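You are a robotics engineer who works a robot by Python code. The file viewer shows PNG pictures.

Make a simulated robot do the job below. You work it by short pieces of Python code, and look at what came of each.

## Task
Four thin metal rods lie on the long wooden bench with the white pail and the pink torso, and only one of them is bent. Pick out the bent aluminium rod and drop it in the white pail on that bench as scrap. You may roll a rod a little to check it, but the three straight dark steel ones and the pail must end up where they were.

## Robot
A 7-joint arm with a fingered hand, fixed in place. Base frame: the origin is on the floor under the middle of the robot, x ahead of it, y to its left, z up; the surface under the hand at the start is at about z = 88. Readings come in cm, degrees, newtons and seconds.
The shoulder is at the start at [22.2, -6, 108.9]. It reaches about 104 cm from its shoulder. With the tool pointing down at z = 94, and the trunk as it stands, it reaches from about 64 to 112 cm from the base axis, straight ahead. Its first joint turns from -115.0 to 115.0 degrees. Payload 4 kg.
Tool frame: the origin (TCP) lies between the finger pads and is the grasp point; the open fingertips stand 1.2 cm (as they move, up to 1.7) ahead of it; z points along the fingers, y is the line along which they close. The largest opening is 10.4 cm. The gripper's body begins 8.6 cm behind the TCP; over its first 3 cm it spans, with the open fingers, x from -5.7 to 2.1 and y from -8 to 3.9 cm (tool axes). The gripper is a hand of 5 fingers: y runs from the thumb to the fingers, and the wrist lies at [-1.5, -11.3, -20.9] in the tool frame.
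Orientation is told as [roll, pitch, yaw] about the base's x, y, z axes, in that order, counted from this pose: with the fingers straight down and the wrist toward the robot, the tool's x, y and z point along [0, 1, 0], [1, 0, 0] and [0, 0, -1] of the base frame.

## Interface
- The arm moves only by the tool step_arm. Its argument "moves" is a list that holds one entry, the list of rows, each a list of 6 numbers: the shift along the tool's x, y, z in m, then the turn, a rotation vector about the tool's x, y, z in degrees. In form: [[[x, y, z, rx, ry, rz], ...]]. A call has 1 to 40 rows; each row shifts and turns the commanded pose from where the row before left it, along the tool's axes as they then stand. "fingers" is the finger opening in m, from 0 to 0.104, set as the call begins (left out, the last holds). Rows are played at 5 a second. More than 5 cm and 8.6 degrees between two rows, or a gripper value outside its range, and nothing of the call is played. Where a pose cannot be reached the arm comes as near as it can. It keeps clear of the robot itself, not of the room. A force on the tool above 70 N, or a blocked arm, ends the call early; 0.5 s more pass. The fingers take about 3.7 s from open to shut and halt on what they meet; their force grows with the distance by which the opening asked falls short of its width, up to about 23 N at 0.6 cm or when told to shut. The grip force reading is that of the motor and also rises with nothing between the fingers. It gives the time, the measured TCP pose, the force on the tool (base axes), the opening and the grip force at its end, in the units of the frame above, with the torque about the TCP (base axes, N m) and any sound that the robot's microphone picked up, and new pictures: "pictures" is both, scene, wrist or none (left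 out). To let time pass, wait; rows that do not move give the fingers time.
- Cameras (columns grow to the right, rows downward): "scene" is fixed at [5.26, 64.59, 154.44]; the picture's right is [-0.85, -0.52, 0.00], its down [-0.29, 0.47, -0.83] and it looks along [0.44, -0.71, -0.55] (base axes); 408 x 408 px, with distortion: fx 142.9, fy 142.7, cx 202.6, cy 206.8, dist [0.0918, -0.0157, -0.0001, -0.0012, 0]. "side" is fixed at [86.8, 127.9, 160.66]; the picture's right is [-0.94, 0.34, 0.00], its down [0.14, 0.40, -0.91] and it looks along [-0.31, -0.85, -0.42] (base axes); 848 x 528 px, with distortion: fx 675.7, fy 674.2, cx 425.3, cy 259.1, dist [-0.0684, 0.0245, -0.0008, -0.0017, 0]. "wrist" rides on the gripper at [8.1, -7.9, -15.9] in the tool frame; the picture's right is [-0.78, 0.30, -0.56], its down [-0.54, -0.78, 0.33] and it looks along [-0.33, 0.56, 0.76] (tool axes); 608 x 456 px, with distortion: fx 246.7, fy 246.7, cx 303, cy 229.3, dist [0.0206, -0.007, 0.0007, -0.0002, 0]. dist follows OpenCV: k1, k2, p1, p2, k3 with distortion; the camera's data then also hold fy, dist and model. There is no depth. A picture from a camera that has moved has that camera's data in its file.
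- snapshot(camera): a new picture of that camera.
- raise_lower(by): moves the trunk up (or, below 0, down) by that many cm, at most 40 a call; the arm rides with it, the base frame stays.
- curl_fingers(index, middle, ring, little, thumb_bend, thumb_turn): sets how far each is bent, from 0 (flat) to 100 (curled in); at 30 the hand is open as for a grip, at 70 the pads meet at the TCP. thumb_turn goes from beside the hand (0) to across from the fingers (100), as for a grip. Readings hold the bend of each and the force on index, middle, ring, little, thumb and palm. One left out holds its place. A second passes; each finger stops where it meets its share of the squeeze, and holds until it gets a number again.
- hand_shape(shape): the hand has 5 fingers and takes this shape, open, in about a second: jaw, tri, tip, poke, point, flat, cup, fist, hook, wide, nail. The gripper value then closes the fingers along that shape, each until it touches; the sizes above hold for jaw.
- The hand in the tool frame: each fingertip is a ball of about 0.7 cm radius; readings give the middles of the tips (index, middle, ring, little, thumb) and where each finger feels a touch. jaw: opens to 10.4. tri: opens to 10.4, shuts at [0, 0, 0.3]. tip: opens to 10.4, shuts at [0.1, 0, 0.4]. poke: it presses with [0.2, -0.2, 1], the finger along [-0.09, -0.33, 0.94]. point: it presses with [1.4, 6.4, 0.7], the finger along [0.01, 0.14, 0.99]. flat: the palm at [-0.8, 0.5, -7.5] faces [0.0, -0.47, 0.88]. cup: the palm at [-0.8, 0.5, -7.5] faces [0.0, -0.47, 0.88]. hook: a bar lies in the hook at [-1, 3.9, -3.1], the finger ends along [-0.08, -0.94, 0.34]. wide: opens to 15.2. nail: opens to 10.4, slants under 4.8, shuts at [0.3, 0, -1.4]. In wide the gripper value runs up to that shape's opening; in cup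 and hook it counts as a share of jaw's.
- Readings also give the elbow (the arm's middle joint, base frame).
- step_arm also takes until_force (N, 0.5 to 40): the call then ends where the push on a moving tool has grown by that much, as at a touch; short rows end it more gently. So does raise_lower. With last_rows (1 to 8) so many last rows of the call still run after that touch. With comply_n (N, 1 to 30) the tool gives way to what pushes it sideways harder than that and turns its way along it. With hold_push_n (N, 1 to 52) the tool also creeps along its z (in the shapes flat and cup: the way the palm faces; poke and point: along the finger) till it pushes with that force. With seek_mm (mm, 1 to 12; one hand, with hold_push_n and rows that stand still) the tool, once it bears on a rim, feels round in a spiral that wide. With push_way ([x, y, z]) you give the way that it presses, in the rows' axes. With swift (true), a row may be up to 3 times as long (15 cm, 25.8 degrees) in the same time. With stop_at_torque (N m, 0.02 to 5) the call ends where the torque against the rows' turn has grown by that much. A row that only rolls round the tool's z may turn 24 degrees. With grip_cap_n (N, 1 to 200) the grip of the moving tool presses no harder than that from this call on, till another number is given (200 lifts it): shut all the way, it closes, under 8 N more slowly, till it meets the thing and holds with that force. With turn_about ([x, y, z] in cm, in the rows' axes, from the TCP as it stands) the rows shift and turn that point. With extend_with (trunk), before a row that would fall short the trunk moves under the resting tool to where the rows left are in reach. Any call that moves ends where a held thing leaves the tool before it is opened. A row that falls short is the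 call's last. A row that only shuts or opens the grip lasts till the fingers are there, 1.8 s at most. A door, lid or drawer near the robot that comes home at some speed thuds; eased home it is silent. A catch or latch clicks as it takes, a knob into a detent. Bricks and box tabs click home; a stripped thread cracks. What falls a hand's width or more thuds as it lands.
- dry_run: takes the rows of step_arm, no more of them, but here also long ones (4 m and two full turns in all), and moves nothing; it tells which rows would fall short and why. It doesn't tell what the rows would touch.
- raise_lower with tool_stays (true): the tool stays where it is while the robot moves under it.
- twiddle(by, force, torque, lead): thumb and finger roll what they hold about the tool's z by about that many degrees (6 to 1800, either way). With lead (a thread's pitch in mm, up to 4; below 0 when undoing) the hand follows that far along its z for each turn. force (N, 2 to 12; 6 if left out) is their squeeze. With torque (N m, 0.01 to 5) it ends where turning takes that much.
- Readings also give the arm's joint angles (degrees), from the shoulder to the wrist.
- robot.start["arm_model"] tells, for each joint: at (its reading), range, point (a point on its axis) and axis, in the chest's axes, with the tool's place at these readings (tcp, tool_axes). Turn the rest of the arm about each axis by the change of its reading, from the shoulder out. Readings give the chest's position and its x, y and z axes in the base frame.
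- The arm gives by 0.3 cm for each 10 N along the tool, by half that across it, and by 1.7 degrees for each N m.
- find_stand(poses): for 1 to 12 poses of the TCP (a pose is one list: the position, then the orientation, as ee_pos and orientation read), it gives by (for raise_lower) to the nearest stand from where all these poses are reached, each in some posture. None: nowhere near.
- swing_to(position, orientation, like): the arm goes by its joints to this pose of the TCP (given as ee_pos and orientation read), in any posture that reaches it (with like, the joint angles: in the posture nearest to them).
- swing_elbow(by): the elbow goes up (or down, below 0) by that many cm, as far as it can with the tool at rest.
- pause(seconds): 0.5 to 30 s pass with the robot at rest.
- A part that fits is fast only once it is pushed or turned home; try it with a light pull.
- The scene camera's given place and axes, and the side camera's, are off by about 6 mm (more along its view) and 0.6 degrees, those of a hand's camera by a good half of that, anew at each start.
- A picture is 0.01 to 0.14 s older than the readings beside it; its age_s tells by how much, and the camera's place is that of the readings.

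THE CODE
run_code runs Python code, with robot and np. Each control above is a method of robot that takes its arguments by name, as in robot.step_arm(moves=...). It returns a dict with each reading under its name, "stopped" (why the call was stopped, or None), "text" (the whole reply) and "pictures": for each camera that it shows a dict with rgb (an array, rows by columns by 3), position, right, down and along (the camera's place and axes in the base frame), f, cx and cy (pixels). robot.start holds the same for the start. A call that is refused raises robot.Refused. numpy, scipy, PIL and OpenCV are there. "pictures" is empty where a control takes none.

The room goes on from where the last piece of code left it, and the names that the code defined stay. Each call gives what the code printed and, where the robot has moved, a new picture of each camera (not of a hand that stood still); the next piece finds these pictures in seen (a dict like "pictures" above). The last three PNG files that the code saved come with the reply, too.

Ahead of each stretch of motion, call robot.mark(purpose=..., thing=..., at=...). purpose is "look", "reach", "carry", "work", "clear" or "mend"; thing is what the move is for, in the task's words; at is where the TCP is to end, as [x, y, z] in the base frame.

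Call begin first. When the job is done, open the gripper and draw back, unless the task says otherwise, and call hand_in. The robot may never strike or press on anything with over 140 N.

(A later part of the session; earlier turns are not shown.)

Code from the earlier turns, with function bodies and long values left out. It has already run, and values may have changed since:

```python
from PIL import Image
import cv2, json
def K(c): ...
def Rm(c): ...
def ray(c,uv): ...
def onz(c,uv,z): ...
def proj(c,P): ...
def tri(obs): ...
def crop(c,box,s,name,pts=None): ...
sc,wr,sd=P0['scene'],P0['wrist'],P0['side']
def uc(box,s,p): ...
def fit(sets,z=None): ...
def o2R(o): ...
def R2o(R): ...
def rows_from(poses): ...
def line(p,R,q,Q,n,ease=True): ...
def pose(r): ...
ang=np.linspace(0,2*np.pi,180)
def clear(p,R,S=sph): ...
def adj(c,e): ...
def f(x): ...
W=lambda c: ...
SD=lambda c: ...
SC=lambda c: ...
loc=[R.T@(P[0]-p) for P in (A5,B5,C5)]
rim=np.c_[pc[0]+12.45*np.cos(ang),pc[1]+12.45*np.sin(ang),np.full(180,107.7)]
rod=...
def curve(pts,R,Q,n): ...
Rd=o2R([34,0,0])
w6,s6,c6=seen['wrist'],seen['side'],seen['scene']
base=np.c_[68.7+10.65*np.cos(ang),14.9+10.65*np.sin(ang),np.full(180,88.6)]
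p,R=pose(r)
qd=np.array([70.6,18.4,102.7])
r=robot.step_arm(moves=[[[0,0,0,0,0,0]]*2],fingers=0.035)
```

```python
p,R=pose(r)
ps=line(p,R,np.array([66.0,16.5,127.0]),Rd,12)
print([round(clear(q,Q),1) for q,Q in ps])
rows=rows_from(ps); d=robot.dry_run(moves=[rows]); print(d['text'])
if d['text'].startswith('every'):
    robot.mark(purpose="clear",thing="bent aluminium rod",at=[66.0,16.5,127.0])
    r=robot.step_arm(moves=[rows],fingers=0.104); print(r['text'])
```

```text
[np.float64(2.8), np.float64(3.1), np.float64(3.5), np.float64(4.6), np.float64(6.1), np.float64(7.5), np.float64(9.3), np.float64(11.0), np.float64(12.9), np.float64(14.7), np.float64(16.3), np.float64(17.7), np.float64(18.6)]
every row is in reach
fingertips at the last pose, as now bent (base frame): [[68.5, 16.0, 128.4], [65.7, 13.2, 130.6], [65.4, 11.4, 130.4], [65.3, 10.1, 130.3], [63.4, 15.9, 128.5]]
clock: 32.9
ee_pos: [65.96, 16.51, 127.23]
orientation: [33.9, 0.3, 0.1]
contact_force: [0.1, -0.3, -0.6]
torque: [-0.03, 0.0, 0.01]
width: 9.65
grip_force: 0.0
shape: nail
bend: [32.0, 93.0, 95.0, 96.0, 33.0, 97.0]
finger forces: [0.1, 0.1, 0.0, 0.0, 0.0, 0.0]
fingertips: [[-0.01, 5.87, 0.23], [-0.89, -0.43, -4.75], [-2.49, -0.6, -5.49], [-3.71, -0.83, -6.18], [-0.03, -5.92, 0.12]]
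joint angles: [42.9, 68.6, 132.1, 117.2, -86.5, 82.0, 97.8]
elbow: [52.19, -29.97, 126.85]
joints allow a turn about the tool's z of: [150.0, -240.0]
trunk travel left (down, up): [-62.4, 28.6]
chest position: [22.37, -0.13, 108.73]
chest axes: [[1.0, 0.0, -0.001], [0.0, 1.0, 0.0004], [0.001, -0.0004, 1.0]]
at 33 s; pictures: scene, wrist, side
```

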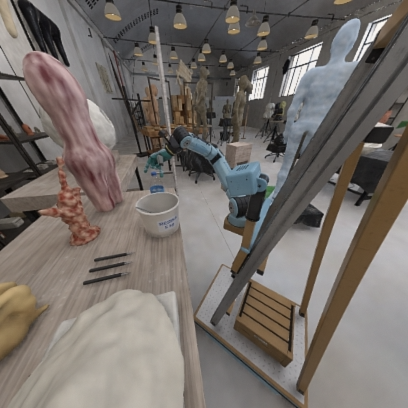

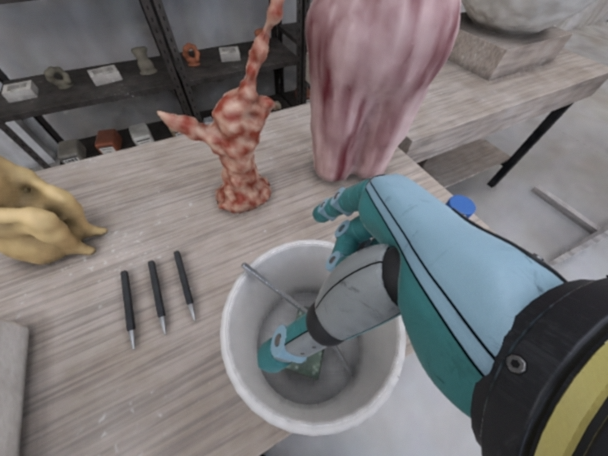

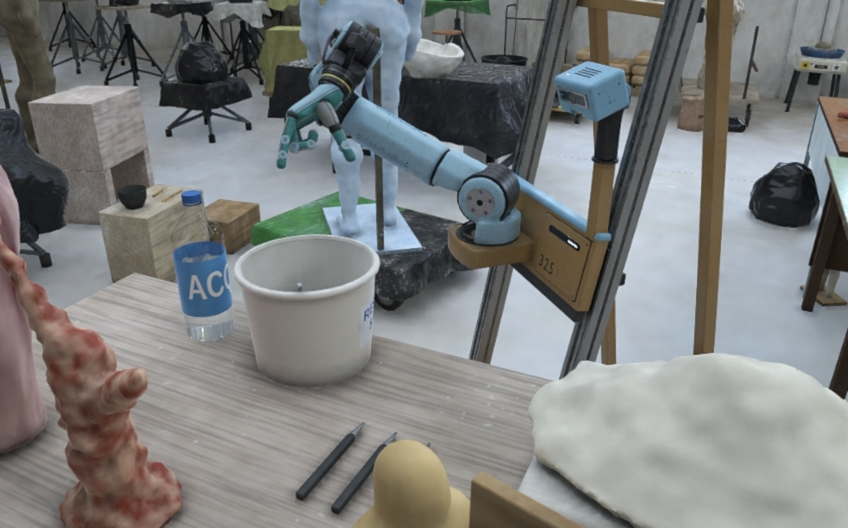

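```python
s9,w9=seen['side'],seen['wrist']
a=cv2.GaussianBlur(sd['rgb'],(3,3),0).astype(float); b=cv2.GaussianBlur(s9['rgb'],(3,3),0).astype(float)
Image.fromarray(np.clip(np.abs(a-b*a.mean()/b.mean())*4,0,255).astype(np.uint8)).save('a.png')
crop(w9,(200,220,430,450),4,'b.png')
print(tri([(W(w9),(244,266)),(SD(s9),(300,284))]), onz(W(w9),(351,374),88.9))
```

```text
(array([ 71.86631802,  27.35134281, 109.69910383]), [0.0, 0.0]) [65.5195969   5.46673623 88.9       ]
at 33 s; pictures: a.png, b.png
```

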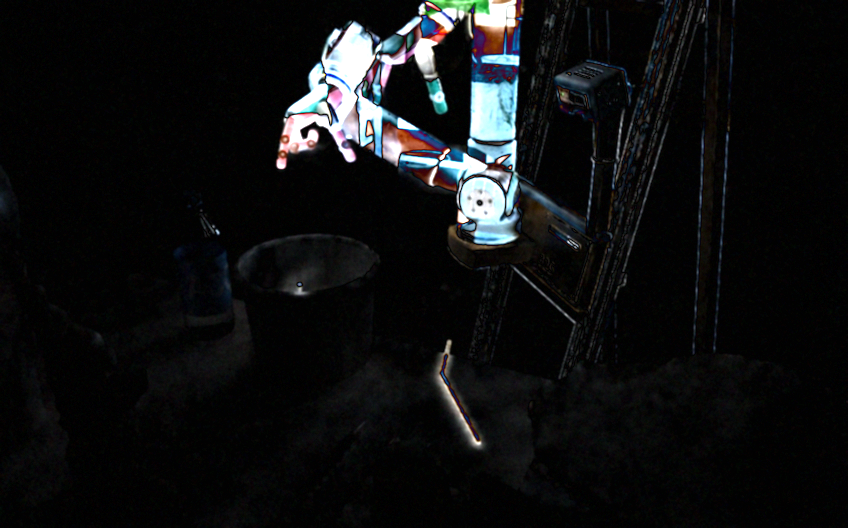

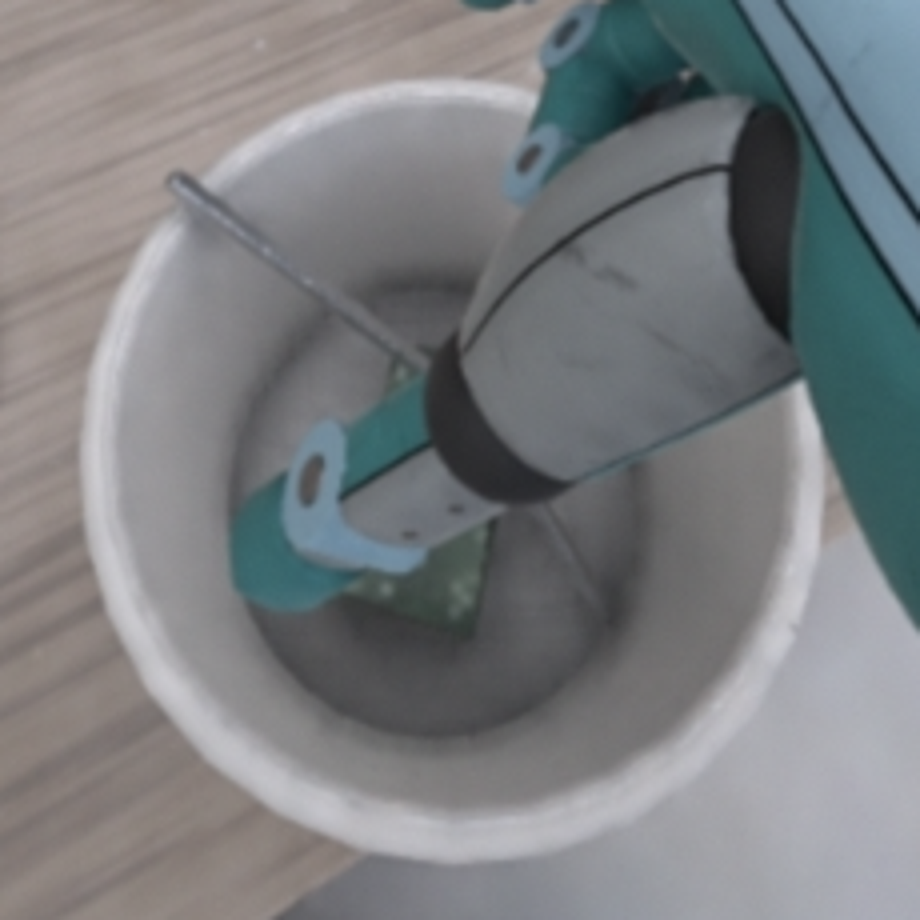

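Request:
hand_in()

```text
Handed in.
```

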